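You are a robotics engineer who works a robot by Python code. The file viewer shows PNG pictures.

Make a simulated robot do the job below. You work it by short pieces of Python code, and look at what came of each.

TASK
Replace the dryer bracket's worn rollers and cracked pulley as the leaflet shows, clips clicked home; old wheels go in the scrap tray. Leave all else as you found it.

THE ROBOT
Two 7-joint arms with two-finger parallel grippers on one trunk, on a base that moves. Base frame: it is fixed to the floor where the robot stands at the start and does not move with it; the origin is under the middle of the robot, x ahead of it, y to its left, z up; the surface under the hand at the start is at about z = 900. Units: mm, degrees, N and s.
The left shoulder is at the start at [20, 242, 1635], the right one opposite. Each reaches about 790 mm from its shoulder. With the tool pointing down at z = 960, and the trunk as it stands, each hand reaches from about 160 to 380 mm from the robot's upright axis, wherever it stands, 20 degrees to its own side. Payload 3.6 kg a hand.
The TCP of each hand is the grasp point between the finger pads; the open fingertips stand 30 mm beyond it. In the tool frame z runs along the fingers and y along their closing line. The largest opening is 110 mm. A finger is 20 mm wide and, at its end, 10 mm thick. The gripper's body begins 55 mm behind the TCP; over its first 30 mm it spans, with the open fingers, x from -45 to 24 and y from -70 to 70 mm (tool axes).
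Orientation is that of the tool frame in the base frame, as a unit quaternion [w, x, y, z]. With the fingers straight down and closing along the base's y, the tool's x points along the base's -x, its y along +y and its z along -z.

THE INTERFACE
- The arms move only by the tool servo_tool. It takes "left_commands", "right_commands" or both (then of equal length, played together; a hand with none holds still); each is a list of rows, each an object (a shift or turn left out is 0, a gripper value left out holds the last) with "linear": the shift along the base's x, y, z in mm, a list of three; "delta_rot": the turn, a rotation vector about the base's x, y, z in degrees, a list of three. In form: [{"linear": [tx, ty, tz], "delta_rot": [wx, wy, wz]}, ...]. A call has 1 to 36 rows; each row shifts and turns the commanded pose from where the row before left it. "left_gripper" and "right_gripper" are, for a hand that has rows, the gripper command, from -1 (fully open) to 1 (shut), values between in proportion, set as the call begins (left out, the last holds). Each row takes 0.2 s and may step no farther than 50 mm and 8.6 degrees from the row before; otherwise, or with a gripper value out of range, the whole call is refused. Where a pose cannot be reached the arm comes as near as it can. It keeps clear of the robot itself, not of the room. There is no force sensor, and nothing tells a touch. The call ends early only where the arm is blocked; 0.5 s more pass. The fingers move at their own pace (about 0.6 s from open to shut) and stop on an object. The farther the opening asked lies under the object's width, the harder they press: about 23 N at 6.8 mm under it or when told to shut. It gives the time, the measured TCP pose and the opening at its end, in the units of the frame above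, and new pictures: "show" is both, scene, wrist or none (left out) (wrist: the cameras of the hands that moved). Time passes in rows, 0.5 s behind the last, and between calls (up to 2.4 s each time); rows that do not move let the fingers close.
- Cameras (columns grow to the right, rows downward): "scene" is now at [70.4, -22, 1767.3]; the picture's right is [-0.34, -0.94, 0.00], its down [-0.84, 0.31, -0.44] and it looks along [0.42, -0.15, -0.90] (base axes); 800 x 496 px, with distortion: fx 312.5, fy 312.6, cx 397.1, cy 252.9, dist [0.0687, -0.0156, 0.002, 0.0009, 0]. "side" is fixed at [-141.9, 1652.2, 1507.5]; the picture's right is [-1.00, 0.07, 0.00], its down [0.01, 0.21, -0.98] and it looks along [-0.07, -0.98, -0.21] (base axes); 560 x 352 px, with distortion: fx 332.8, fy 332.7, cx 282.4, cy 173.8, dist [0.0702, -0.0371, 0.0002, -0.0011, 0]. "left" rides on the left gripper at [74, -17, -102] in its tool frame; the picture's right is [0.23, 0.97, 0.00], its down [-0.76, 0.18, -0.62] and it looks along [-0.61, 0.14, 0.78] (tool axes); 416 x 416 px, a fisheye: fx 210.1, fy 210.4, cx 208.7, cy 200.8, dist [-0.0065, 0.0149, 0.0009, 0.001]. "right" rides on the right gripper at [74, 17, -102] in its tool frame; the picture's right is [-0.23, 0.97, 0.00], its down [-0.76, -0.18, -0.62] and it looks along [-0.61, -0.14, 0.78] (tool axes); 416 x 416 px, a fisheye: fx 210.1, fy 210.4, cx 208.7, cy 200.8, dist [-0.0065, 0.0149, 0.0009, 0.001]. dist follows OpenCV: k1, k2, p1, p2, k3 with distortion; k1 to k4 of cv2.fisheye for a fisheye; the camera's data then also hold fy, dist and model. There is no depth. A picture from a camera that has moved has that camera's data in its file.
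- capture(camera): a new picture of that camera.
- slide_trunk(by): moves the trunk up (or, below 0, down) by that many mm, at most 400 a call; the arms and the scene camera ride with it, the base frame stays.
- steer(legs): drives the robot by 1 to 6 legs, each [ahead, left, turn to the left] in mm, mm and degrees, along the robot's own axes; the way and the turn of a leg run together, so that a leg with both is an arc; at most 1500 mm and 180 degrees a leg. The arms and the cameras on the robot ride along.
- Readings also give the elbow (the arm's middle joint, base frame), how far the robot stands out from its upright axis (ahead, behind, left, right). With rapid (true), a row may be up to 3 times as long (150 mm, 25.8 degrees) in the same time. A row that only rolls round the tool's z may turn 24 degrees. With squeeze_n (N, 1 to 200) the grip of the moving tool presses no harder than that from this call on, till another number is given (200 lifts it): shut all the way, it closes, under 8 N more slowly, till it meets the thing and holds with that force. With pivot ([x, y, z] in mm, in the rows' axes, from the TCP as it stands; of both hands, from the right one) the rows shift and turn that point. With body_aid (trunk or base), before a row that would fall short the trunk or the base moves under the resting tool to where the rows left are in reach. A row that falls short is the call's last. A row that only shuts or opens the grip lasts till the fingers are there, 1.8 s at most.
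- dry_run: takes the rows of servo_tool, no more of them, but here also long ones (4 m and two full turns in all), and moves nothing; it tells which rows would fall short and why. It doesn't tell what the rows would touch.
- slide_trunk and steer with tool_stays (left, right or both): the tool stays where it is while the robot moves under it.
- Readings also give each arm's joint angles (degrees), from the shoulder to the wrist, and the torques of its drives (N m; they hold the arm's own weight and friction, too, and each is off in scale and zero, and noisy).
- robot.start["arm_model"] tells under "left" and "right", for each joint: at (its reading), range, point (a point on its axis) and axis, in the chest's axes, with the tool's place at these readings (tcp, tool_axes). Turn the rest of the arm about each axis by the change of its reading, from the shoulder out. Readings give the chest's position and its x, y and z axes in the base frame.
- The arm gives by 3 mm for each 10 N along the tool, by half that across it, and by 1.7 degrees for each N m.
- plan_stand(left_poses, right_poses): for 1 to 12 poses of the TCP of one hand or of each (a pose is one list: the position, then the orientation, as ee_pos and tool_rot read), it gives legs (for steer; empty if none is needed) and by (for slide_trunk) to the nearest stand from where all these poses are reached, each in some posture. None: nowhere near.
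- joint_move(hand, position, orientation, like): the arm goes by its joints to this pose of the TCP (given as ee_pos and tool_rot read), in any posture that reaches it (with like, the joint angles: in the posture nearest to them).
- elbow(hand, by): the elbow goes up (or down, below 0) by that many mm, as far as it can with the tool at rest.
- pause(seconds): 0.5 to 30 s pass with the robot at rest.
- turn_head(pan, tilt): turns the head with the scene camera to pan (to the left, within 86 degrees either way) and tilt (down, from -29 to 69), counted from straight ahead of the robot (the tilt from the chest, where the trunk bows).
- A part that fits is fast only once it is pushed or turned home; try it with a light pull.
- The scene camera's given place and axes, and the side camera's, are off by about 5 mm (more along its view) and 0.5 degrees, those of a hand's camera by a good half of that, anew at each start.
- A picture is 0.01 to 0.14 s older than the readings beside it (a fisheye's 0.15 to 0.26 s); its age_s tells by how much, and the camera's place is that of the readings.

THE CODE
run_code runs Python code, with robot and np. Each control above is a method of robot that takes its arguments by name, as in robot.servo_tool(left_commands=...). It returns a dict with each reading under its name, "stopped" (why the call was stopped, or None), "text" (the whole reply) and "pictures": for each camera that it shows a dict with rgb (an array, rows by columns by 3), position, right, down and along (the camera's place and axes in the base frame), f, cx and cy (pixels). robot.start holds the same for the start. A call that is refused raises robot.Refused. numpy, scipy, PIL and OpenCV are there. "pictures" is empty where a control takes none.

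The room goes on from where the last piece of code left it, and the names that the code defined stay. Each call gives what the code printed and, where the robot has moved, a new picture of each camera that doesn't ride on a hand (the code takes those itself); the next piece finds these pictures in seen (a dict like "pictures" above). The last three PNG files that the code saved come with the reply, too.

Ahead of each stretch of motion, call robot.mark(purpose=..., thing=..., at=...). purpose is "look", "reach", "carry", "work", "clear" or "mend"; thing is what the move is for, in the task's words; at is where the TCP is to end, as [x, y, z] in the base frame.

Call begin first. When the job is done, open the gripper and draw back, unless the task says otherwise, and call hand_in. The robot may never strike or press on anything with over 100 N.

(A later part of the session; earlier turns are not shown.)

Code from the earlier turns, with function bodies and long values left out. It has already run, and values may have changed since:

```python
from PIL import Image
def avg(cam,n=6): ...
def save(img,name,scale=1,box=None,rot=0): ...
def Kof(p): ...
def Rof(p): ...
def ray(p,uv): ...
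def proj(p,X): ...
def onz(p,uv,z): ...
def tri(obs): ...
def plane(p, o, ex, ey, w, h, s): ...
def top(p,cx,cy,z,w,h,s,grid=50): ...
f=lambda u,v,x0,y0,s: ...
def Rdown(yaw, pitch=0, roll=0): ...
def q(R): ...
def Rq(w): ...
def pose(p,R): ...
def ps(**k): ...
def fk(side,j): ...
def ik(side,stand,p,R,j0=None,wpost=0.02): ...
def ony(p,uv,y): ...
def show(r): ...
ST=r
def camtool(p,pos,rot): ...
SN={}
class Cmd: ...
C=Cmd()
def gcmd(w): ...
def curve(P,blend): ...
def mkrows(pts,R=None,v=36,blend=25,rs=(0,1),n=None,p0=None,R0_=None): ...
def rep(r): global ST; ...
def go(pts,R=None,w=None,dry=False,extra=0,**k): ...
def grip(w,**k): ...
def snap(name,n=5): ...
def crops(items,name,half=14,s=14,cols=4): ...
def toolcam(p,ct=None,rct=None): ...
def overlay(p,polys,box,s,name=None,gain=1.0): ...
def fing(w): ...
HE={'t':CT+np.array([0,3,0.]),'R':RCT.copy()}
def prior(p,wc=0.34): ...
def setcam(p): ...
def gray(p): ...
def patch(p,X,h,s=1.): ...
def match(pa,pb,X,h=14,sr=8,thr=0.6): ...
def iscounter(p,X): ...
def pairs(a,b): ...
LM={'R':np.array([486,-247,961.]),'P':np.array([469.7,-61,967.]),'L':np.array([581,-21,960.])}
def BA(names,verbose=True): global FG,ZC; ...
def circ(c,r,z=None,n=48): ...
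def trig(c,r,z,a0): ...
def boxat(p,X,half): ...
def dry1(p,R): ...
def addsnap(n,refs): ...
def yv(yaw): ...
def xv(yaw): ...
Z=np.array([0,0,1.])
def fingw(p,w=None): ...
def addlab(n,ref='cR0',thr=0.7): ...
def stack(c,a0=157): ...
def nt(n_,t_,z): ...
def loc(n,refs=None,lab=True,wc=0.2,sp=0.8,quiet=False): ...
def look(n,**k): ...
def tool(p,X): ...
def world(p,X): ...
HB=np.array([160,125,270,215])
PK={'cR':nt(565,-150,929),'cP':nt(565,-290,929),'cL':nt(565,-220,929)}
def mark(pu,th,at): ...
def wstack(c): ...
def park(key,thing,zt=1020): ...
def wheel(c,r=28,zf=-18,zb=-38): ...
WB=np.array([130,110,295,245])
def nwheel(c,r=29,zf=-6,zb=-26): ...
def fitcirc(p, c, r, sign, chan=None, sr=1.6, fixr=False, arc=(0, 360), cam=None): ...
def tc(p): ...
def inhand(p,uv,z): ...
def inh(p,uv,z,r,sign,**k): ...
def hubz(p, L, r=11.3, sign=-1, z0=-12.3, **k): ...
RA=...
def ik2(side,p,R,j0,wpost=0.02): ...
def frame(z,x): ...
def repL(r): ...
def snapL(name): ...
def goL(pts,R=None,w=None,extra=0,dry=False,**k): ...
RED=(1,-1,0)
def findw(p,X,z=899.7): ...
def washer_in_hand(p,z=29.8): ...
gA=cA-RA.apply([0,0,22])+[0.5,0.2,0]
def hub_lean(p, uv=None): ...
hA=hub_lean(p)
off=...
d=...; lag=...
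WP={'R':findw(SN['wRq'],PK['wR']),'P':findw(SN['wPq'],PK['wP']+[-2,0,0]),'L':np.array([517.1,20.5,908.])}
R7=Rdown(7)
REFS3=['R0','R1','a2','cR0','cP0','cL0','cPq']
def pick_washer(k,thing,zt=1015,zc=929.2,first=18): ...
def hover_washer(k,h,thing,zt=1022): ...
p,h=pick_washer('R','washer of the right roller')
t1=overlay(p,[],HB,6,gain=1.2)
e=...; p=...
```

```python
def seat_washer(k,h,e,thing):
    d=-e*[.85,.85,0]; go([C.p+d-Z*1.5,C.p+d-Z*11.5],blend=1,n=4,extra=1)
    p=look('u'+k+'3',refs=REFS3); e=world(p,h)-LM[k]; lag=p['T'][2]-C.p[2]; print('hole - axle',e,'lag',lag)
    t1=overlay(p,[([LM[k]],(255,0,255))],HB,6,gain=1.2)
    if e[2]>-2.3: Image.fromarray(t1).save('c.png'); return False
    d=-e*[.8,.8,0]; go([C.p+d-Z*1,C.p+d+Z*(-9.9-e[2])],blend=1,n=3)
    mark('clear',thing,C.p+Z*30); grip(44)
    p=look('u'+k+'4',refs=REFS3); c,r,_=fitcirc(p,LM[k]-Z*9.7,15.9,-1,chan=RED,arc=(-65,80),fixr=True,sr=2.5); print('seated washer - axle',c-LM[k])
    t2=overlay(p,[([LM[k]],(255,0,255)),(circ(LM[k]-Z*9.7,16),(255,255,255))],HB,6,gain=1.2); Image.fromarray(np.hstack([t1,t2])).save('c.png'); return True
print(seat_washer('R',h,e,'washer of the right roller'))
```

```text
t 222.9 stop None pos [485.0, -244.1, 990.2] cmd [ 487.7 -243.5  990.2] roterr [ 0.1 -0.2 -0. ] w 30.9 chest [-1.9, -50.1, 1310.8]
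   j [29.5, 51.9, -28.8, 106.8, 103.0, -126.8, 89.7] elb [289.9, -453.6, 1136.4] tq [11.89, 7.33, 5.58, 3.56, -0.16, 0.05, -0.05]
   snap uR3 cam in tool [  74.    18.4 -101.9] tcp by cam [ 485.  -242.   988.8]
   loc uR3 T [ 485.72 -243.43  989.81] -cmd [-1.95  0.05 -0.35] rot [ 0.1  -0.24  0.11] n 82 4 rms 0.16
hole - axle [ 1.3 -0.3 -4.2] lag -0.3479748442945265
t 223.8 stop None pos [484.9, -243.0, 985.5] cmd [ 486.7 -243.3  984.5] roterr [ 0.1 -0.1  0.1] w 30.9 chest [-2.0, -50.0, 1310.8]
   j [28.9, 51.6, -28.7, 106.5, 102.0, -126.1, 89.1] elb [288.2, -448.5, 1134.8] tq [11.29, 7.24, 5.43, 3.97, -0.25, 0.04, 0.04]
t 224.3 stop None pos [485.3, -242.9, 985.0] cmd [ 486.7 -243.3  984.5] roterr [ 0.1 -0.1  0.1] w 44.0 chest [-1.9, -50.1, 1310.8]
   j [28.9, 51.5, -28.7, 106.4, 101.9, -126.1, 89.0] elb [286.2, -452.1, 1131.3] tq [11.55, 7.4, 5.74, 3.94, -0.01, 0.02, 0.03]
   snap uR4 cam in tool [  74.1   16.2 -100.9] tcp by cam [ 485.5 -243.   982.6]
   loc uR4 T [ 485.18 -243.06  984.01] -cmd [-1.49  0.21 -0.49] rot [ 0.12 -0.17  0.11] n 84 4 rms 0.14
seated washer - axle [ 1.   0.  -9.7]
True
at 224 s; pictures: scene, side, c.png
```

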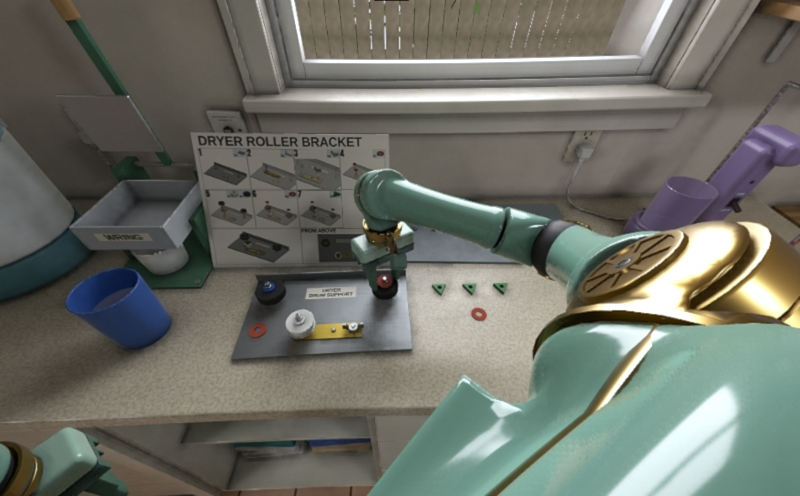

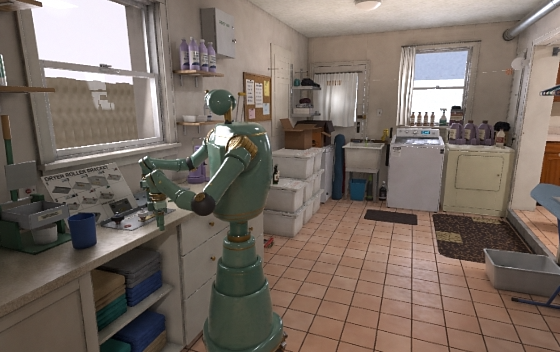

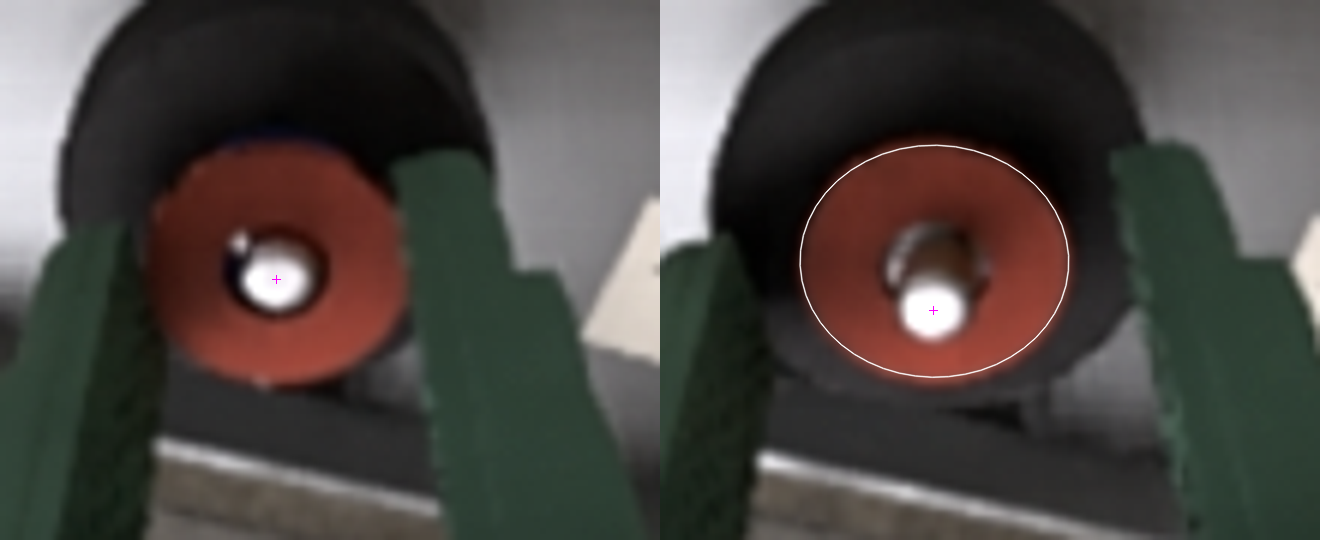

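```python
p,h=pick_washer('P','washer of the pulley',zt=1008,zc=929.4,first=12)
if 29<ST['right_gripper_width']<33:
    k='P'; hov=LM[k]*[1,1,0]-C.R.apply(h*[1,1,0])+Z*(LM[k][2]+32.4+5)+[1,0,0]; mark('carry','washer of the pulley',hov-Z*18)
    go([C.p*[1,1,0]+Z*1020,hov*[1,1,0]+Z*1024,hov],blend=[45,14],v=36,extra=2)
    p=look('uP2',refs=REFS3); washer_in_hand(p); e=world(p,h)-LM[k]; print('hole - axle',e)
    if np.abs(e[:2]).max()<4 and 5<e[2]<11: print(seat_washer('P',h,e,'washer of the pulley'))
```

```text
t 226.9 stop None pos [357.6, -403.6, 947.0] cmd [ 359.7 -405.2  947.4] roterr [ 0.1 -0.2  0.1] w 44.0 chest [-1.3, -49.2, 1309.7]
   j [-36.1, 53.0, 25.3, 123.5, 91.0, -108.8, 61.3] elb [106.9, -541.6, 1155.6] tq [3.25, 8.71, 5.37, 3.97, -0.13, -0.04, 0.02]
   snap uP0 cam in tool [  74.3   16.1 -101.5] tcp by cam [ 357.6 -403.7  945.2]
   loc uP0 T [ 357.71 -403.94  946.78] -cmd [-2.02  1.25 -0.62] rot [ 0.13 -0.1   0.11] n 116 2 rms 0.20
   washer [ 359.8 -405.1  899.7] r 15.88 e 0.06 rel hand [  2.   -1.2 -47.1]
t 227.8 stop None pos [359.9, -405.3, 930.7] cmd [ 361.4 -406.2  929.4] roterr [ 0.  -0.1  0.1] w 42.1 chest [-2.0, -49.1, 1312.6]
   j [-33.5, 51.0, 22.0, 120.7, 87.6, -107.6, 58.9] elb [103.4, -534.5, 1145.1] tq [2.2, 8.74, 4.34, 3.64, 0.04, 0.11, 0.09]
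t 228.4 stop None pos [360.0, -404.9, 930.7] cmd [ 361.4 -406.2  929.4] roterr [0.  0.  0.1] w 31.0 chest [-1.9, -48.8, 1312.5]
   j [-33.5, 51.1, 21.9, 120.7, 87.6, -107.6, 58.9] elb [103.4, -534.5, 1145.1] tq [1.77, 8.13, 4.2, 3.01, -0.4, -0.25, 0.03]
   snap uP1 cam in tool [  74.5   17.1 -101.8] tcp by cam [ 359.7 -404.1  929.2]
   washer in hand: far rim [ 0.26 -0.16 29.8 ] near bore [ 0.45 -0.22 29.8 ] near rim [-0.6  -0.57 32.4 ]
t 232.6 stop None pos [468.7, -58.4, 1007.0] cmd [ 471.   -60.  1007.1] roterr [0.  0.  0.1] w 31.0 chest [-1.0, -50.7, 1310.2]
   j [49.8, 28.5, -49.3, 98.2, 105.6, -137.8, 115.5] elb [351.7, -315.3, 1128.2] tq [16.28, 1.6, 5.13, 4.22, -0.03, -0.02, -0.03]
   snap uP2 cam in tool [  75.6   16.  -102.4] tcp by cam [ 467.4  -58.9 1006.1]
   loc uP2 T [ 469.22  -59.6  1007.06] -cmd [-1.78  0.36 -0.03] rot [ 0.01 -0.09  0.1 ] n 119 1 rms 0.18
   washer in hand: far rim [-0.02 -0.27 29.8 ] near bore [ 0.39 -0.68 29.8 ] near rim [ 0.03 -0.03 32.4 ]
hole - axle [-0.7  0.4  7.6]
t 234.2 stop None pos [471.5, -60.3, 997.8] cmd [471.6 -60.3 995.6] roterr [ 0.  -0.1  0.1] w 31.0 chest [-1.0, -50.7, 1310.2]
   j [48.2, 28.0, -48.6, 97.2, 102.8, -136.3, 113.0] elb [344.8, -314.2, 1120.1] tq [15.96, 1.93, 5.16, 4.42, 0.02, -0.05, 0.0]
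   snap uP3 cam in tool [ 74.7  17.1 -99.5] tcp by cam [471.1 -59.6 994. ]
   loc uP3 T [470.59 -59.96 995.68] -cmd [-1.03  0.32  0.09] rot [ 0.01 -0.06  0.11] n 103 1 rms 0.17
hole - axle [ 0.6  0.  -3.8] lag 0.0869390963071055
t 235.1 stop None pos [469.5, -60.2, 989.7] cmd [471.1 -60.3 989.5] roterr [0.  0.  0.1] w 31.0 chest [-1.0, -50.6, 1310.1]
   j [47.5, 27.7, -48.4, 96.8, 101.4, -135.5, 112.0] elb [344.4, -310.6, 1117.5] tq [14.88, 2.04, 5.42, 4.62, -0.13, 0.0, -0.06]
t 235.7 stop None pos [469.0, -59.8, 989.2] cmd [471.1 -60.3 989.5] roterr [0.  0.  0.1] w 44.0 chest [-1.0, -50.7, 1310.2]
   j [47.4, 27.6, -48.4, 96.8, 101.3, -135.5, 112.0] elb [344.6, -313.9, 1117.1] tq [15.53, 0.91, 5.24, 4.51, -0.05, -0.01, 0.0]
   snap uP4 cam in tool [  73.1   16.6 -103. ] tcp by cam [470.1 -59.4 988.9]
   loc uP4 T [469.84 -60.   989.88] -cmd [-1.29  0.28  0.37] rot [ 0.05 -0.07  0.1 ] n 89 0 rms 0.13
seated washer - axle [-0.1 -0.4 -9.7]
True
at 236 s; pictures: scene, side, c.png
```

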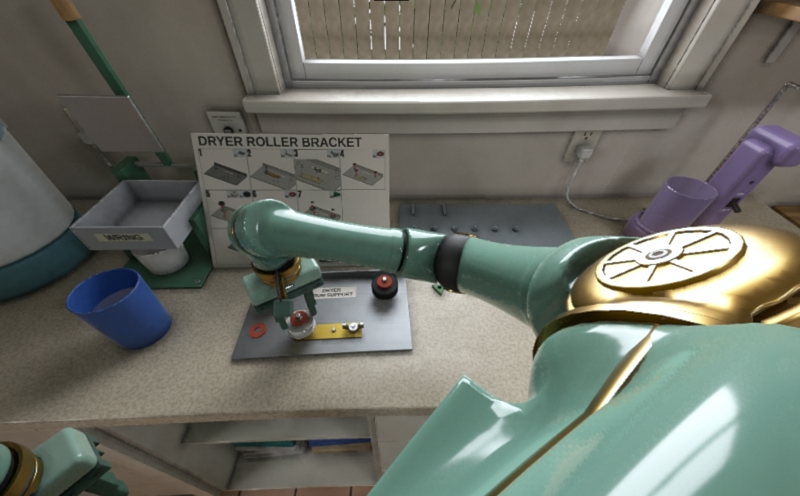

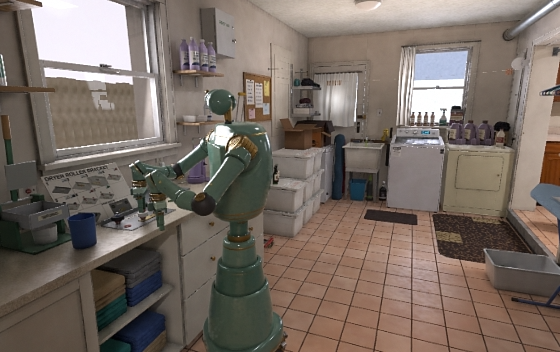

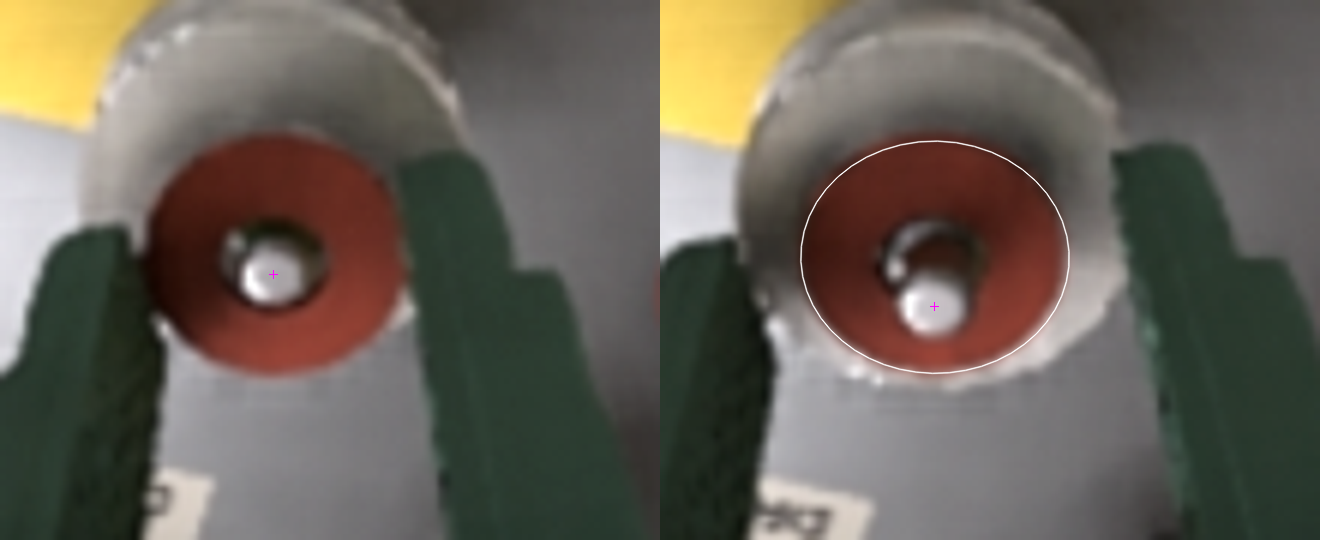

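```python
p,h=pick_washer('L','washer of the left roller',zt=1014,zc=937.0,first=10)
print('T',ST['right_ee_pos'])
if 29<ST['right_gripper_width']<33:
    k='L'; hov=LM[k]*[1,1,0]-C.R.apply(h*[1,1,0])+Z*(LM[k][2]+32.4+5)+[1.3,0,0]; mark('carry','washer of the left roller',hov-Z*18)
    go([C.p*[1,1,0]+Z*1014,hov*[1,1,0]+Z*1014,hov],blend=[25,10],v=26,extra=2)
    p=look('uL2',refs=REFS3); washer_in_hand(p); e=world(p,h)-LM[k]; print('hole - axle',e)
    overlay(p,[([LM['L']],(255,0,255))],HB,6,'c.png',gain=1.2)
    if np.abs(e[:2]).max()<4 and 5<e[2]<11: print(seat_washer('L',h,e,'washer of the left roller'))
```

```text
t 237.4 stop None pos [515.9, 22.9, 956.2] cmd [517.1  20.5 955. ] roterr [0.  0.  0.1] w 44.0 chest [-1.0, -50.6, 1310.1]
   j [53.5, 10.0, -48.3, 67.1, 82.9, -122.1, 93.4] elb [349.1, -212.8, 1124.1] tq [17.51, -0.34, 3.94, 5.59, -0.15, 0.07, 0.02]
   snap uL0 cam in tool [  74.1   16.2 -100.7] tcp by cam [516.1  22.8 953.6]
   loc uL0 T [516.1   21.84 954.29] -cmd [-1.    1.34 -0.71] rot [-0.02  0.06  0.21] n 50 3 rms 0.25
   washer [516.7  20.6 908. ] r 15.94 e 0.13 rel hand [  0.6  -1.2 -46.3]
t 238.4 stop None pos [516.3, 21.4, 937.6] cmd [517.5  19.5 937. ] roterr [0.  0.  0.1] w 42.0 chest [-1.5, -50.7, 1310.2]
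   j [52.6, 9.7, -48.6, 64.9, 80.0, -118.3, 90.3] elb [345.3, -213.4, 1119.8] tq [18.05, -0.69, 3.72, 4.97, -0.18, 0.11, 0.01]
t 239.0 stop None pos [516.6, 21.0, 937.6] cmd [517.5  19.5 937. ] roterr [-0.1 -0.  -0. ] w 31.0 chest [-1.4, -50.7, 1310.2]
   j [52.6, 9.7, -48.6, 64.9, 80.1, -118.3, 90.2] elb [345.3, -213.4, 1119.8] tq [17.84, -1.31, 3.75, 4.81, -0.2, 0.07, -0.04]
   snap uL1 cam in tool [  73.9   14.3 -103.2] tcp by cam [517.2  19.1 937.5]
   washer in hand: far rim [-1.48 -0.38 29.8 ] near bore [-1.09 -0.44 29.8 ] near rim [-1.9  -0.56 32.4 ]
T [516.6, 21.0, 937.6]
t 241.1 stop None pos [575.6, -22.4, 1001.7] cmd [ 577.6  -21.9 1002.2] roterr [-0.1 -0.  -0. ] w 31.0 chest [-1.5, -48.9, 1311.5]
   j [59.9, 13.0, -42.7, 60.4, 86.7, -126.4, 86.1] elb [369.9, -222.1, 1159.2] tq [19.98, -0.11, 3.94, 5.18, -0.16, 0.02, 0.01]
   snap uL2 cam in tool [  73.8   15.9 -103.4] tcp by cam [ 576.1  -22.7 1001.8]
   loc uL2 T [ 575.12  -22.09 1001.32] -cmd [-2.45 -0.24 -0.88] rot [0.1  0.03 0.22] n 63 3 rms 0.25
   washer in hand: far rim [-1.78 -0.37 29.8 ] near bore [-1.16 -0.38 29.8 ] near rim [-1.17 -0.23 32.4 ]
hole - axle [-1.2 -0.2  6.7]
t 242.2 stop None pos [577.7, -21.5, 991.3] cmd [578.6 -21.7 990.7] roterr [-0.1 -0.  -0.1] w 31.0 chest [-1.3, -48.9, 1311.4]
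   j [59.6, 12.5, -42.9, 58.2, 84.4, -123.5, 83.5] elb [369.0, -220.8, 1155.8] tq [18.92, 0.3, 3.62, 5.41, -0.12, 0.04, -0.03]
   snap uL3 cam in tool [  73.7   14.9 -100.9] tcp by cam [578.4 -22.8 988.9]
   loc uL3 T [578.3  -22.18 991.77] -cmd [-0.26 -0.48  1.07] rot [ 0.01 -0.    0.19] n 24 3 rms 0.24
hole - axle [ 2.  -0.3 -2.8] lag 1.070852427065347
t 243.1 stop None pos [575.8, -21.6, 985.0] cmd [576.9 -21.4 983.6] roterr [-0.1 -0.  -0. ] w 31.0 chest [-1.3, -49.1, 1311.5]
   j [59.0, 12.4, -43.1, 58.3, 83.6, -122.5, 83.0] elb [369.3, -221.7, 1153.3] tq [17.94, -1.28, 3.41, 4.53, 0.22, 0.25, -0.04]
t 243.7 stop None pos [575.7, -19.7, 983.0] cmd [576.9 -21.4 983.6] roterr [-0.1 -0.  -0. ] w 44.0 chest [-1.5, -48.8, 1311.4]
   j [59.0, 12.3, -43.2, 58.2, 83.5, -122.4, 83.1] elb [369.3, -221.7, 1153.3] tq [19.38, 0.13, 3.76, 5.23, -0.09, -0.05, -0.05]
   snap uL4 cam in tool [  75.2   14.7 -102.8] tcp by cam [575.  -21.4 982.5]
   loc uL4 T [576.07 -20.82 982.81] -cmd [-0.87  0.62 -0.82] rot [-0.01 -0.07  0.16] n 37 3 rms 0.29
seated washer - axle [-0.2  0.5 -9.7]
True
at 244 s; pictures: scene, side, c.png
```

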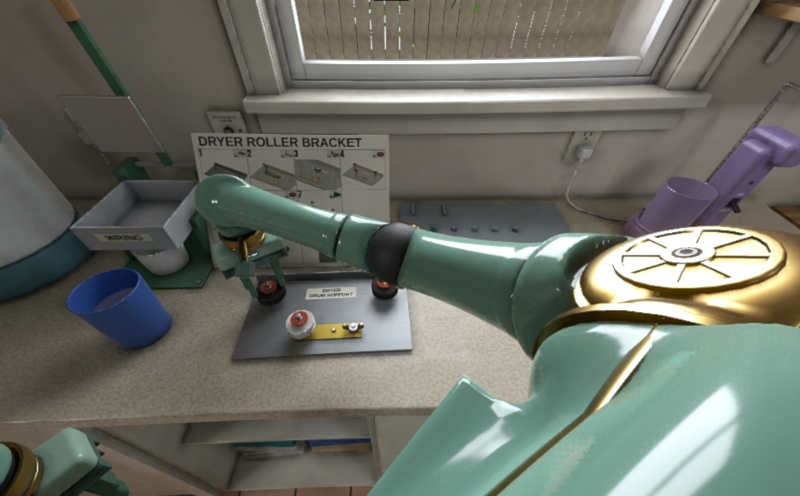

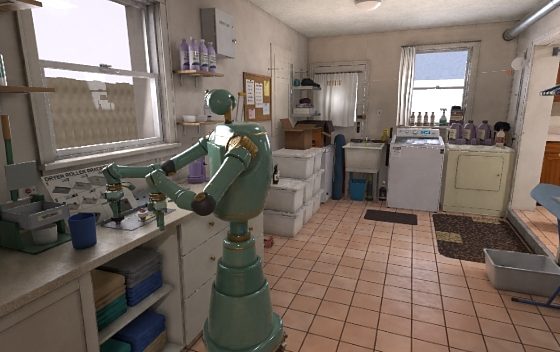

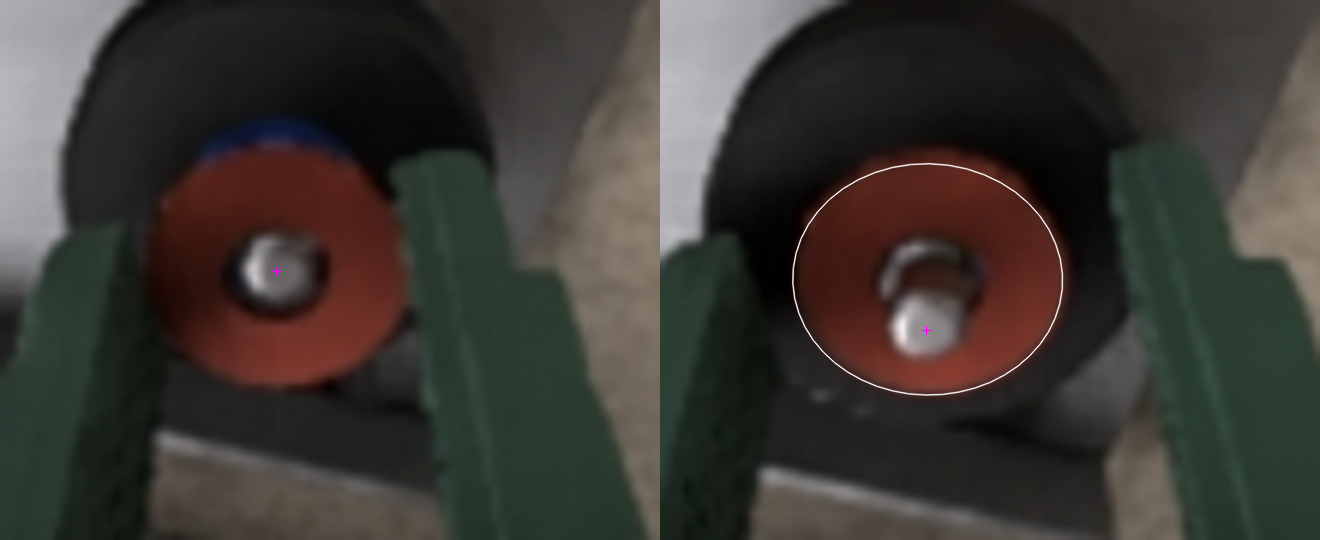

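```python
GRN=(0,1,0)
CP={}
for k in 'RPL':
    p=SN['c'+k+'q']; c0=world(p,[0,3.8,24.9]); c0[2]=904.6; c,r,e=fitcirc(p,c0,5.1,1,chan=GRN,sr=2); CP[k]=c; print(k,c,'r %.2f e %.2f'%(r,e))
def clip_in_hand(p,z):
    c,r,e=fitcirc(p,np.array([0,3.8,z]),5.1,1,chan=GRN,cam=tc(p),sr=2.5)
    c2,r2,e2=fitcirc(p,c,r,1,chan=GRN,cam=tc(p),arc=(90,271),fixr=True,sr=1.2)
    with np.printoptions(precision=2): print('   clip in hand',c,'r %.2f e %.2f'%(r,e),'far edge',c2)
    return c
clip_in_hand(SN['cRp'],23.8); print('axle in cR1',inhand(SN['cR1'],f(361,338,160,125,7),23.8))
def pick_clip(k,thing,zt=1012,zc=930.8):
    X=CP[k]-3.8*yv(7); mark('reach',thing,X*[1,1,0]+Z*zc)
    go([C.p*[1,1,0]+Z*zt,X*[1,1,0]+Z*zt,X*[1,1,0]+Z*(zc+18)],blend=[12,35],v=38,extra=1)
    p=look('v'+k+'0',refs=REFS3); c,r,e=fitcirc(p,CP[k],5.1,1,chan=GRN,sr=2.5); print('   clip',c,r,e)
    g=C.p+(c-3.8*yv(7)-p['T'])*[.7,.7,0]; g[2]=zc
    go([g],v=12); grip(0)
    p=look('v'+k+'1',refs=REFS3); h=clip_in_hand(p,p['T'][2]-904.6); return p,h
def hover_clip(k,h,thing,zt=1022):
    hov=LM[k]*[1,1,0]-C.R.apply(h*[1,1,0])+Z*(LM[k][2]+h[2]+7.5+7)+[1.2,0,0]; mark('carry',thing,hov-Z*14)
    go([C.p*[1,1,0]+Z*zt,hov*[1,1,0]+Z*zt,hov],blend=[45,12],v=36,extra=2)
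    p=look('v'+k+'2',refs=REFS3); h2=clip_in_hand(p,h[2]); e=world(p,h)-LM[k]; print('hole - axle',e); return p,e
p,h=pick_clip('L','clip of the left roller',zt=1016); t1=overlay(p,[(circ(h,5.1),(255,255,0))],HB,6,gain=1.3)
if 26<ST['right_gripper_width']<29.5:
    p,e=hover_clip('L',h,'clip of the left roller')
    t2=overlay(p,[([LM['L']],(255,0,255)),(circ(world(p,h),5.1),(255,255,0))],HB,6,gain=1.5); Image.fromarray(np.hstack([t1,t2])).save('c.png')
```

```text
R [ 453.8 -364.5  904.6] r 4.98 e 0.03
P [ 425.2 -428.6  904.6] r 5.01 e 0.05
L [ 396.7 -492.9  904.6] r 4.99 e 0.06
   clip in hand [-1.37  4.11 23.8 ] r 5.01 e 0.08 far edge [-1.34  4.11 23.8 ]
axle in cR1 [-0.7  3.7 23.8]
t 248.0 stop None pos [396.2, -496.4, 949.8] cmd [ 397.2 -496.7  948.8] roterr [-0.1 -0.  -0. ] w 44.0 chest [-0.9, -50.1, 1309.8]
   j [-28.5, 48.2, 35.0, 106.0, 94.8, -117.0, 43.1] elb [107.6, -524.9, 1129.4] tq [2.82, 10.74, 5.93, 4.04, -0.13, -0.01, -0.01]
   snap vL0 cam in tool [  74.2   16.1 -101.7] tcp by cam [ 396.3 -496.6  948.2]
   loc vL0 T [ 397.15 -497.01  952.43] -cmd [-0.01 -0.3   3.63] rot [-0.05  0.02  0.13] n 123 0 rms 0.15
   clip [ 396.6 -493.   904.6] 4.965842600672537 0.05716920035079058
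t 248.8 stop None pos [397.1, -496.6, 932.2] cmd [ 397.1 -496.6  930.8] roterr [ 0.  0. -0.] w 44.0 chest [-0.8, -50.1, 1309.8]
   j [-26.7, 46.6, 32.7, 103.8, 91.1, -114.6, 40.3] elb [110.4, -518.3, 1122.5] tq [2.7, 10.59, 5.59, 4.52, -0.17, -0.02, 0.0]
t 249.4 stop None pos [397.0, -496.3, 932.3] cmd [ 397.1 -496.6  930.8] roterr [ 0.  0. -0.] w 27.7 chest [-0.9, -50.1, 1309.8]
   j [-26.7, 46.6, 32.7, 103.8, 91.1, -114.6, 40.4] elb [109.4, -518.2, 1124.3] tq [2.45, 11.08, 5.57, 4.36, -0.08, -0.07, 0.01]
   snap vL1 cam in tool [  74.5   16.2 -100.5] tcp by cam [ 396.8 -496.4  929.5]
   loc vL1 T [ 396.87 -496.3   931.51] -cmd [-0.24  0.26  0.71] rot [-0.04 -0.02  0.11] n 95 0 rms 0.15
   clip in hand [-1.07  4.13 26.91] r 5.07 e 0.06 far edge [-1.05  4.13 26.91]
t 254.1 stop None pos [577.0, -27.1, 1007.2] cmd [ 578.2  -26.3 1006.2] roterr [-0.1 -0.  -0. ] w 27.7 chest [-1.5, -50.2, 1310.3]
   j [60.9, 14.7, -44.8, 61.4, 89.3, -126.2, 87.0] elb [373.8, -234.3, 1161.3] tq [18.84, 0.87, 4.28, 5.03, -0.06, -0.01, -0.01]
   snap vL2 cam in tool [  74.2   16.2 -102. ] tcp by cam [ 577.1  -27.2 1005.9]
   loc vL2 T [ 577.21  -27.28 1005.64] -cmd [-1.03 -0.95 -0.57] rot [0.01 0.01 0.18] n 52 3 rms 0.22
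   clip in hand [-1.49  3.94 26.91] r 4.62 e 0.11 far edge [-1.43  4.   26.91]
hole - axle [ 0.1 -0.9 13.9]
at 254 s; pictures: scene, side, c.png
```

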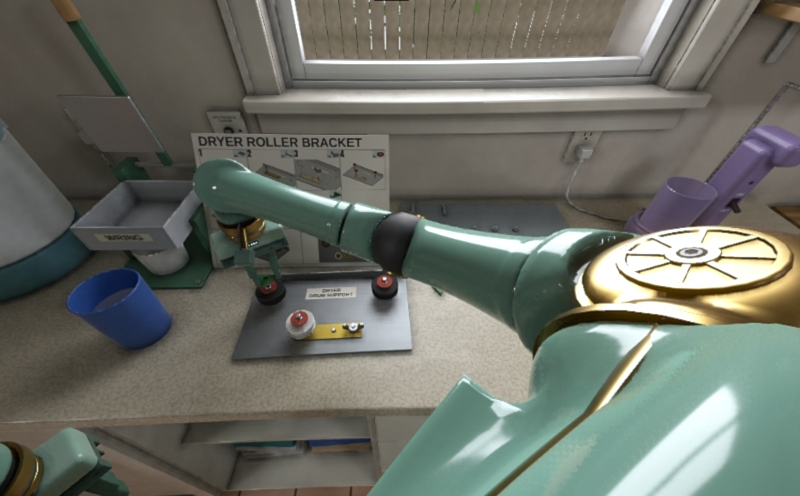

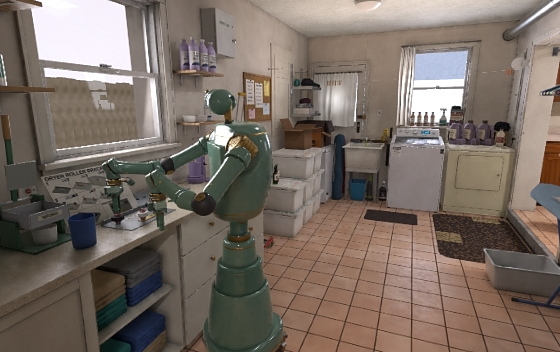

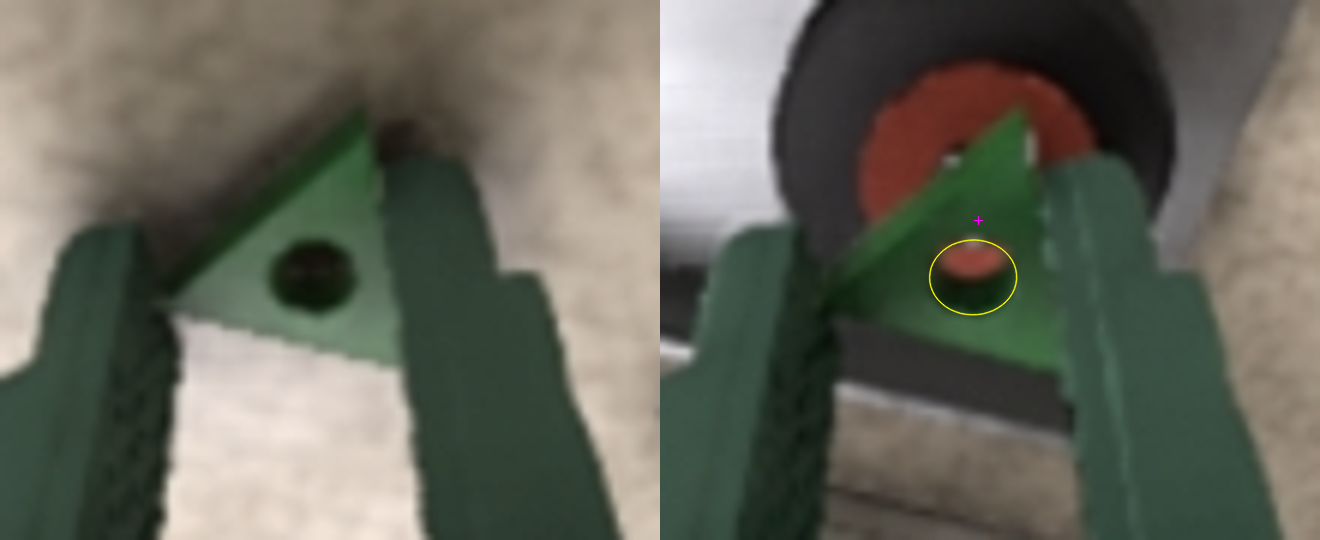

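```python
print(HB,WB)
p=SN['vL2']
a=overlay(p,[(LM['L'][None],(255,0,0)),(circ(LM['L'],4.75),(255,255,0))],HB,5,gain=1.2)
b=overlay(SN['cL1'],[(LM['L'][None],(255,0,0))],HB,5,gain=1.2)
Image.fromarray(np.hstack([a,b])).save('c.png')
save(p['rgb'],'d.png',2)
for n in ['cL0','cL1','cL2','cR1','cP1']:
    q=SN[n]; print(n,q['cmd'],q['tcp'],q.get('T'),q['w'])
```

```text
[160 125 270 215] [130 110 295 245]
cL0 [ 576.2  -27.4 1009.2] [ 575.3  -26.9 1008.9] [ 575.5  -26.2 1009. ] 44.0
cL1 [578.5 -26.9 988.5] [577.5 -25.5 988.8] [578.2 -26.2 986.9] 27.6
cL2 [ 578.5  -26.9 1010.5] [ 577.8  -25.4 1009.5] None 27.6
cR1 [ 486.1 -248.3  986.7] [ 484.9 -247.7  989.2] [ 485.2 -247.1  988.1] 27.8
cP1 [470.4 -63.2 993.1] [469.6 -63.1 993.3] [470.2 -64.  992.6] 27.4
at 254 s; pictures: c.png, d.png
```

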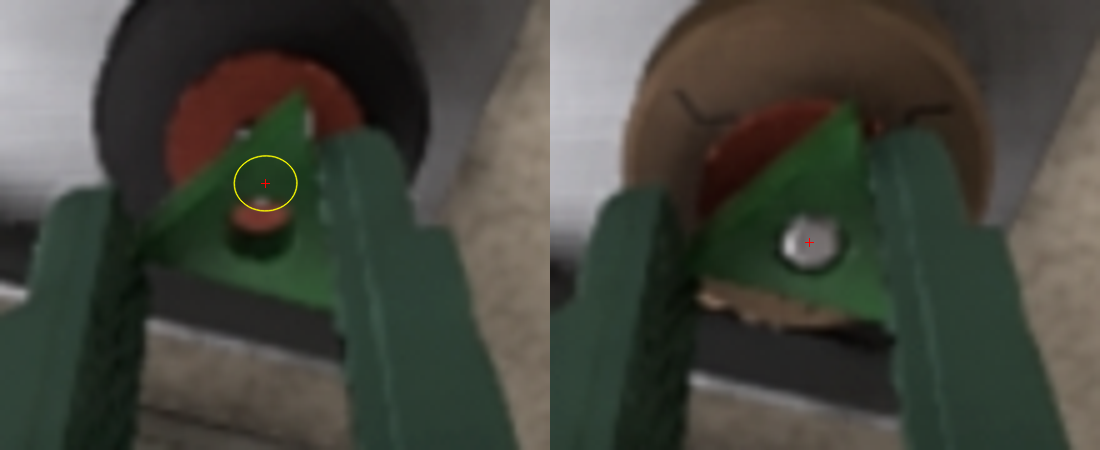

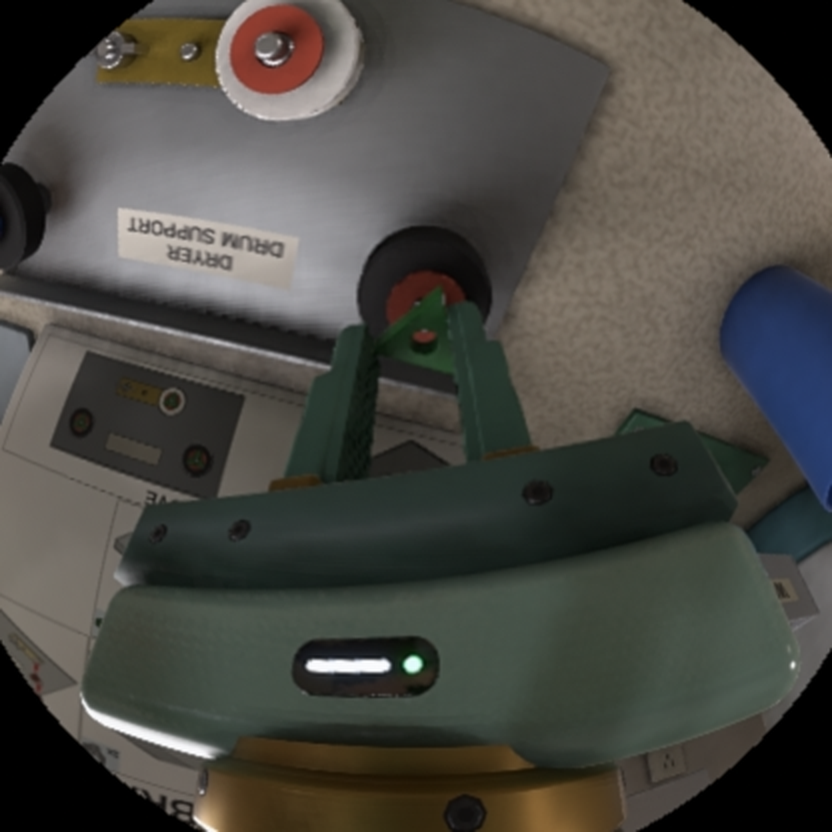

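```python
go([C.p+[0.0,0.9,-4.9]],v=8,extra=2)
p=look('vL3',refs=REFS3); h2=clip_in_hand(p,h[2]); e=world(p,h)-LM['L']; print('hole - axle',e, world(p,h2)-LM['L'])
a=overlay(p,[(LM['L'][None],(255,0,0)),(circ(LM['L'],4.75),(255,255,0))],HB,6,'c.png',gain=1.3)
```

```text
t 254.8 stop None pos [577.0, -27.6, 1003.0] cmd [ 578.2  -25.4 1001.3] roterr [-0.1 -0.  -0. ] w 27.7 chest [-1.5, -50.3, 1310.3]
   j [60.6, 14.4, -44.9, 60.8, 88.4, -125.2, 86.1] elb [375.9, -232.2, 1161.4] tq [20.02, -0.05, 4.09, 4.87, -0.11, -0.05, -0.04]
   snap vL3 cam in tool [  73.4   17.3 -100.7] tcp by cam [ 577.7  -26.5 1000.4]
   loc vL3 T [ 576.82  -26.72 1000.9 ] -cmd [-1.42 -1.29 -0.41] rot [ 0.04 -0.01  0.18] n 51 3 rms 0.27
   clip in hand [-1.1   3.93 26.91] r 4.90 e 0.08 far edge [-1.12  3.92 26.91]
hole - axle [-0.2 -0.4  9.2] [-0.2 -0.6  9.2]
at 255 s; pictures: scene, side, c.png
```

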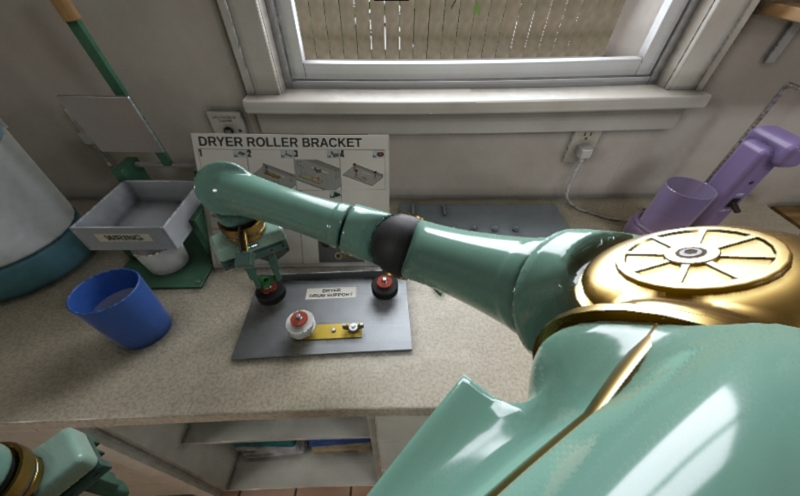

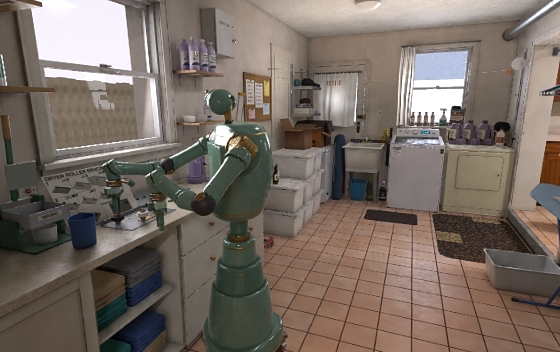

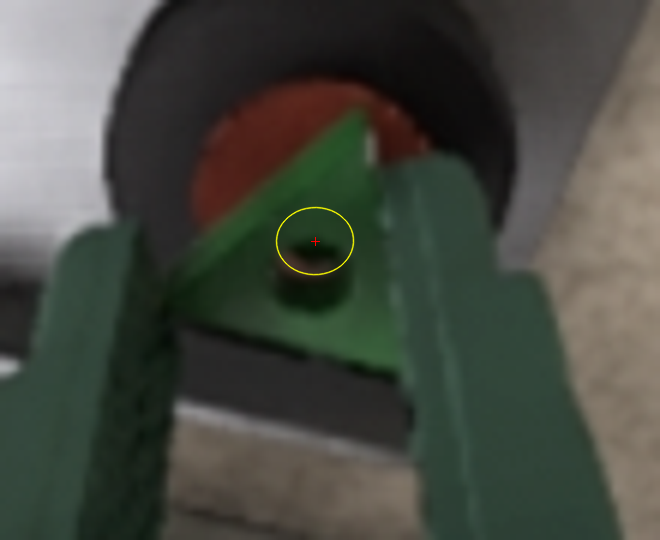

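```python
mark('work','clip of the left roller',C.p+[0.1,0.5,-13])
go([C.p+[0.1,0.5,-1.5],C.p+[0.1,0.5,-9.5]],v=4,extra=2)
p=look('vL4',refs=REFS3); h2=clip_in_hand(p,h[2]); e=world(p,h)-LM['L']; print('hole - axle',e, world(p,h2)-LM['L'])
a=overlay(p,[(LM['L'][None],(255,0,0))],HB,6,'c.png',gain=1.3)
```

```text
t 255.9 stop None pos [577.3, -25.7, 993.3] cmd [578.3 -24.9 991.8] roterr [-0.1 -0.   0.1] w 27.7 chest [-1.3, -50.2, 1310.3]
   j [60.1, 14.1, -45.1, 59.8, 86.6, -123.0, 84.4] elb [373.3, -230.3, 1159.8] tq [17.47, 0.26, 3.84, 4.97, 0.32, -0.03, -0.04]
   snap vL4 cam in tool [  74.7   15.8 -101.9] tcp by cam [577.  -26.3 991.9]
   loc vL4 T [578.06 -26.04 992.  ] -cmd [-0.29 -1.1   0.19] rot [ 0.01 -0.1   0.14] n 53 3 rms 0.22
   clip in hand [-0.79  3.96 26.91] r 5.12 e 0.08 far edge [-0.8   3.91 26.91]
hole - axle [1.  0.3 0.3] [0.8 0.1 0.3]
at 256 s; pictures: scene, side, c.png
```

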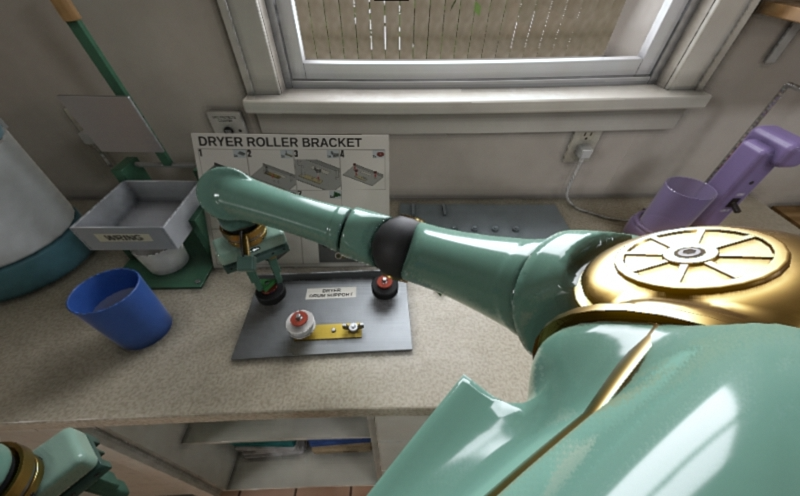

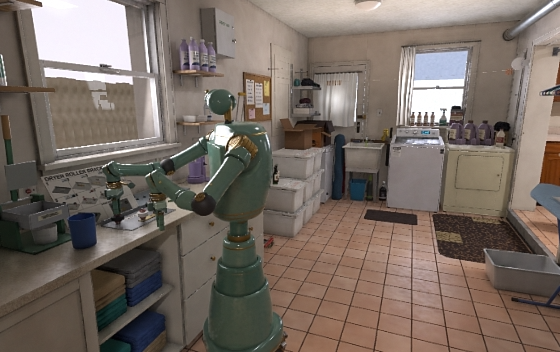

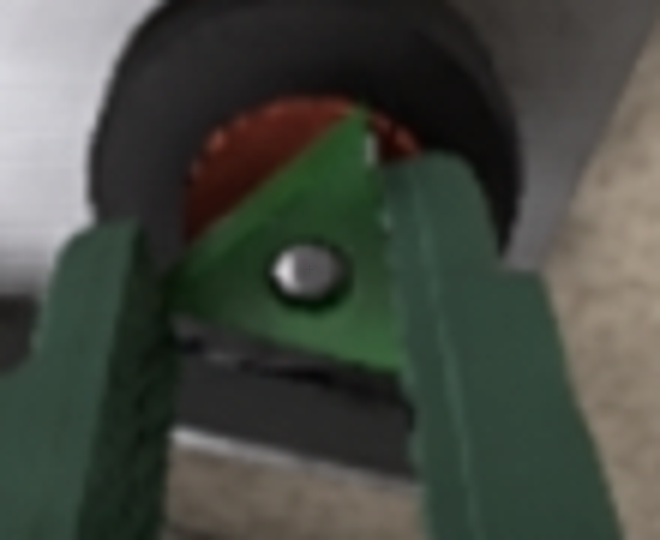

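```python
go([C.p+[-0.3,0,-5]],v=3,extra=2)
p=look('vL5',refs=REFS3); h2=clip_in_hand(p,h[2]); e=world(p,h)-LM['L']; print('hole - axle',e, world(p,h2)-LM['L'])
a=overlay(p,[(LM['L'][None],(255,0,0))],HB,5,gain=1.3)
b=overlay(SN['vL4'],[(LM['L'][None],(255,0,0))],HB,5,gain=1.3)
Image.fromarray(np.hstack([b,a])).save('c.png')
```

```text
t 257.0 stop None pos [577.9, -25.8, 990.5] cmd [578.  -24.9 986.8] roterr [ 0.  -0.3 -0.1] w 27.7 chest [-1.1, -50.5, 1310.3]
   j [59.9, 14.0, -45.2, 59.5, 85.8, -122.2, 83.9] elb [371.8, -227.8, 1154.7] tq [13.85, -2.64, 2.33, 3.9, 1.22, 0.14, -0.1]
   snap vL5 cam in tool [  72.1   15.9 -102.3] tcp by cam [580.1 -25.9 989.6]
   loc vL5 T [578.63 -26.22 988.8 ] -cmd [ 0.59 -1.29  2.  ] rot [ 0.03 -0.26  0.09] n 50 3 rms 0.22
   clip in hand [-1.46  3.85 26.91] r 5.10 e 0.08 far edge [-1.46  3.77 26.91]
hole - axle [ 1.7  0.1 -2.9] [ 2.1 -0.1 -2.9]
at 257 s; pictures: scene, side, c.png
```

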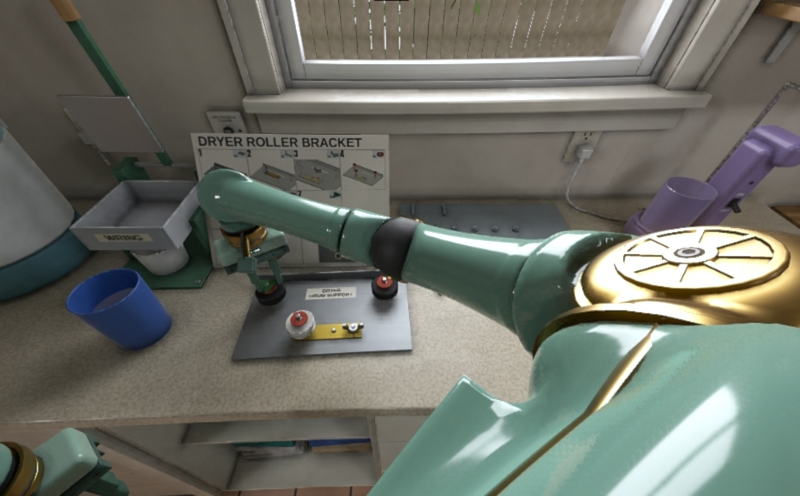

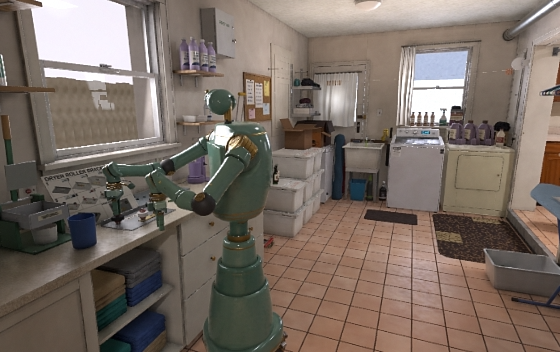

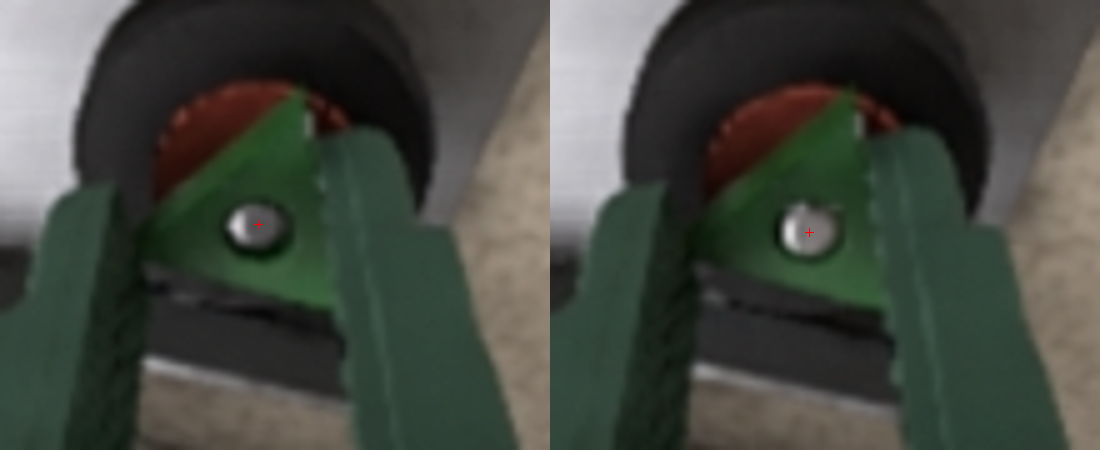

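```python
ims=[]
for n in ['cL1','vL4','vL5']:
    q=SN[n]; uv=proj(q,LM['L'][None])[0]; b=(int(uv[0])-25,int(uv[1])-35,int(uv[0])+25,int(uv[1])+25)
    ims.append(overlay(q,[],b,9,gain=1.3))
Image.fromarray(np.hstack(ims)).save('c.png')
for n in ['cL0','cL1','vL2','vL3','vL4','vL5']:
    q=SN[n]; print(n,q['cmd'],q['tcp'],q.get('T'),q['st']['right_joint_torques'] if 'right_joint_torques' in q['st'] else [k for k in q['st'] if 'right' in k])
```

```text
cL0 [ 576.2  -27.4 1009.2] [ 575.3  -26.9 1008.9] [ 575.5  -26.2 1009. ] ['right_ee_pos', 'right_tool_rot', 'right_gripper_width', 'right_joint angles', 'right_joint torques', 'right_elbow', "right joints allow a turn about the tool's z of"]
cL1 [578.5 -26.9 988.5] [577.5 -25.5 988.8] [578.2 -26.2 986.9] ['right_ee_pos', 'right_tool_rot', 'right_gripper_width', 'right_joint angles', 'right_joint torques', 'right_elbow', "right joints allow a turn about the tool's z of"]
vL2 [ 578.2  -26.3 1006.2] [ 577.   -27.1 1007.2] [ 577.2  -27.3 1005.6] ['right_ee_pos', 'right_tool_rot', 'right_gripper_width', 'right_joint angles', 'right_joint torques', 'right_elbow', "right joints allow a turn about the tool's z of"]
vL3 [ 578.2  -25.4 1001.3] [ 577.   -27.6 1003. ] [ 576.8  -26.7 1000.9] ['right_ee_pos', 'right_tool_rot', 'right_gripper_width', 'right_joint angles', 'right_joint torques', 'right_elbow', "right joints allow a turn about the tool's z of"]
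vL4 [578.3 -24.9 991.8] [577.3 -25.7 993.3] [578.1 -26.  992. ] ['right_ee_pos', 'right_tool_rot', 'right_gripper_width', 'right_joint angles', 'right_joint torques', 'right_elbow', "right joints allow a turn about the tool's z of"]
vL5 [578.  -24.9 986.8] [577.9 -25.8 990.5] [578.6 -26.2 988.8] ['right_ee_pos', 'right_tool_rot', 'right_gripper_width', 'right_joint angles', 'right_joint torques', 'right_elbow', "right joints allow a turn about the tool's z of"]
at 257 s; pictures: c.png
```

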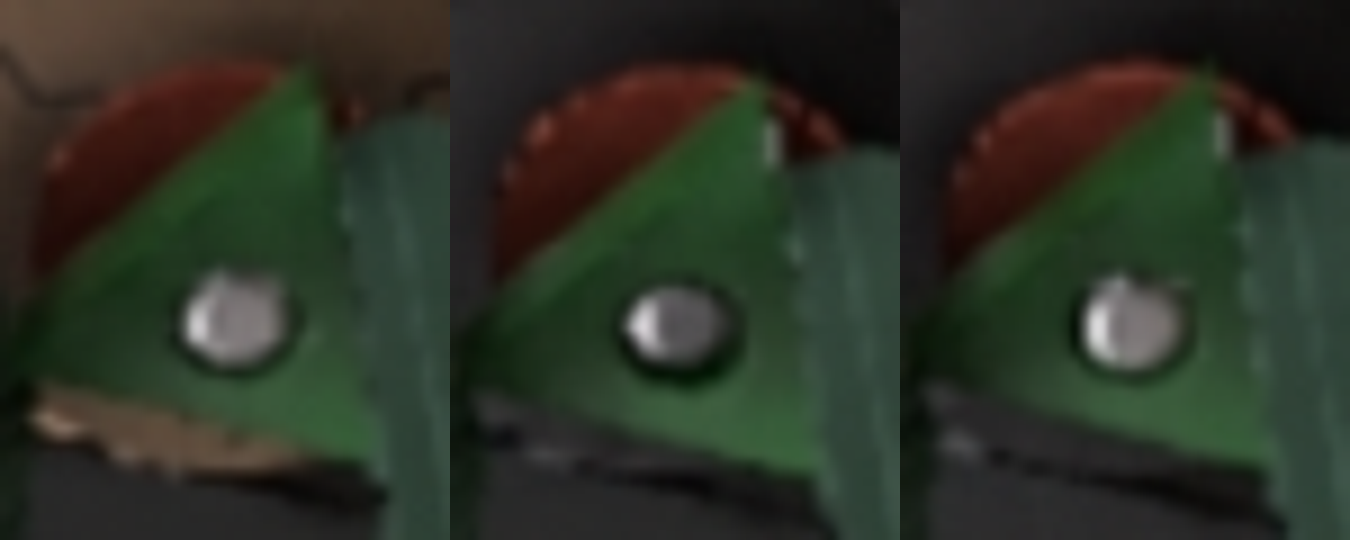

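```python
go([C.p+[0,0,5.0]],v=3,extra=2)
p=look('vL6',refs=REFS3); h2=clip_in_hand(p,h[2]); e=world(p,h)-LM['L']; print('hole - axle',e, world(p,h2)-LM['L'])
def cmpv(ns,k,s=9):
    ims=[]
    for n in ns:
        q=SN[n]; uv=proj(q,LM[k][None])[0]; b=(int(uv[0])-25,int(uv[1])-35,int(uv[0])+25,int(uv[1])+25)
        ims.append(overlay(q,[],b,s,gain=1.3))
    Image.fromarray(np.hstack(ims)).save('c.png')
cmpv(['vL4','vL5','vL6'],'L')
```

```text
t 258.1 stop None pos [577.9, -25.7, 990.6] cmd [578.  -24.9 991.8] roterr [ 0.  -0.2 -0. ] w 27.7 chest [-0.1, -50.3, 1311.0]
   j [59.9, 14.1, -45.2, 59.7, 86.1, -122.5, 84.1] elb [371.8, -227.8, 1154.7] tq [19.87, -0.74, 4.34, 5.74, 0.86, -0.21, -0.04]
   snap vL6 cam in tool [  73.6   17.4 -101. ] tcp by cam [578.4 -24.5 988.3]
   loc vL6 T [578.83 -26.21 988.72] -cmd [ 0.78 -1.28 -3.09] rot [-0.06 -0.23  0.12] n 37 3 rms 0.23
   clip in hand [-2.28  4.59 26.91] r 4.13 e 0.43 far edge [-2.48  3.94 26.91]
hole - axle [ 1.9  0.1 -3. ] [ 3.   0.7 -3. ]
at 258 s; pictures: scene, side, c.png
```

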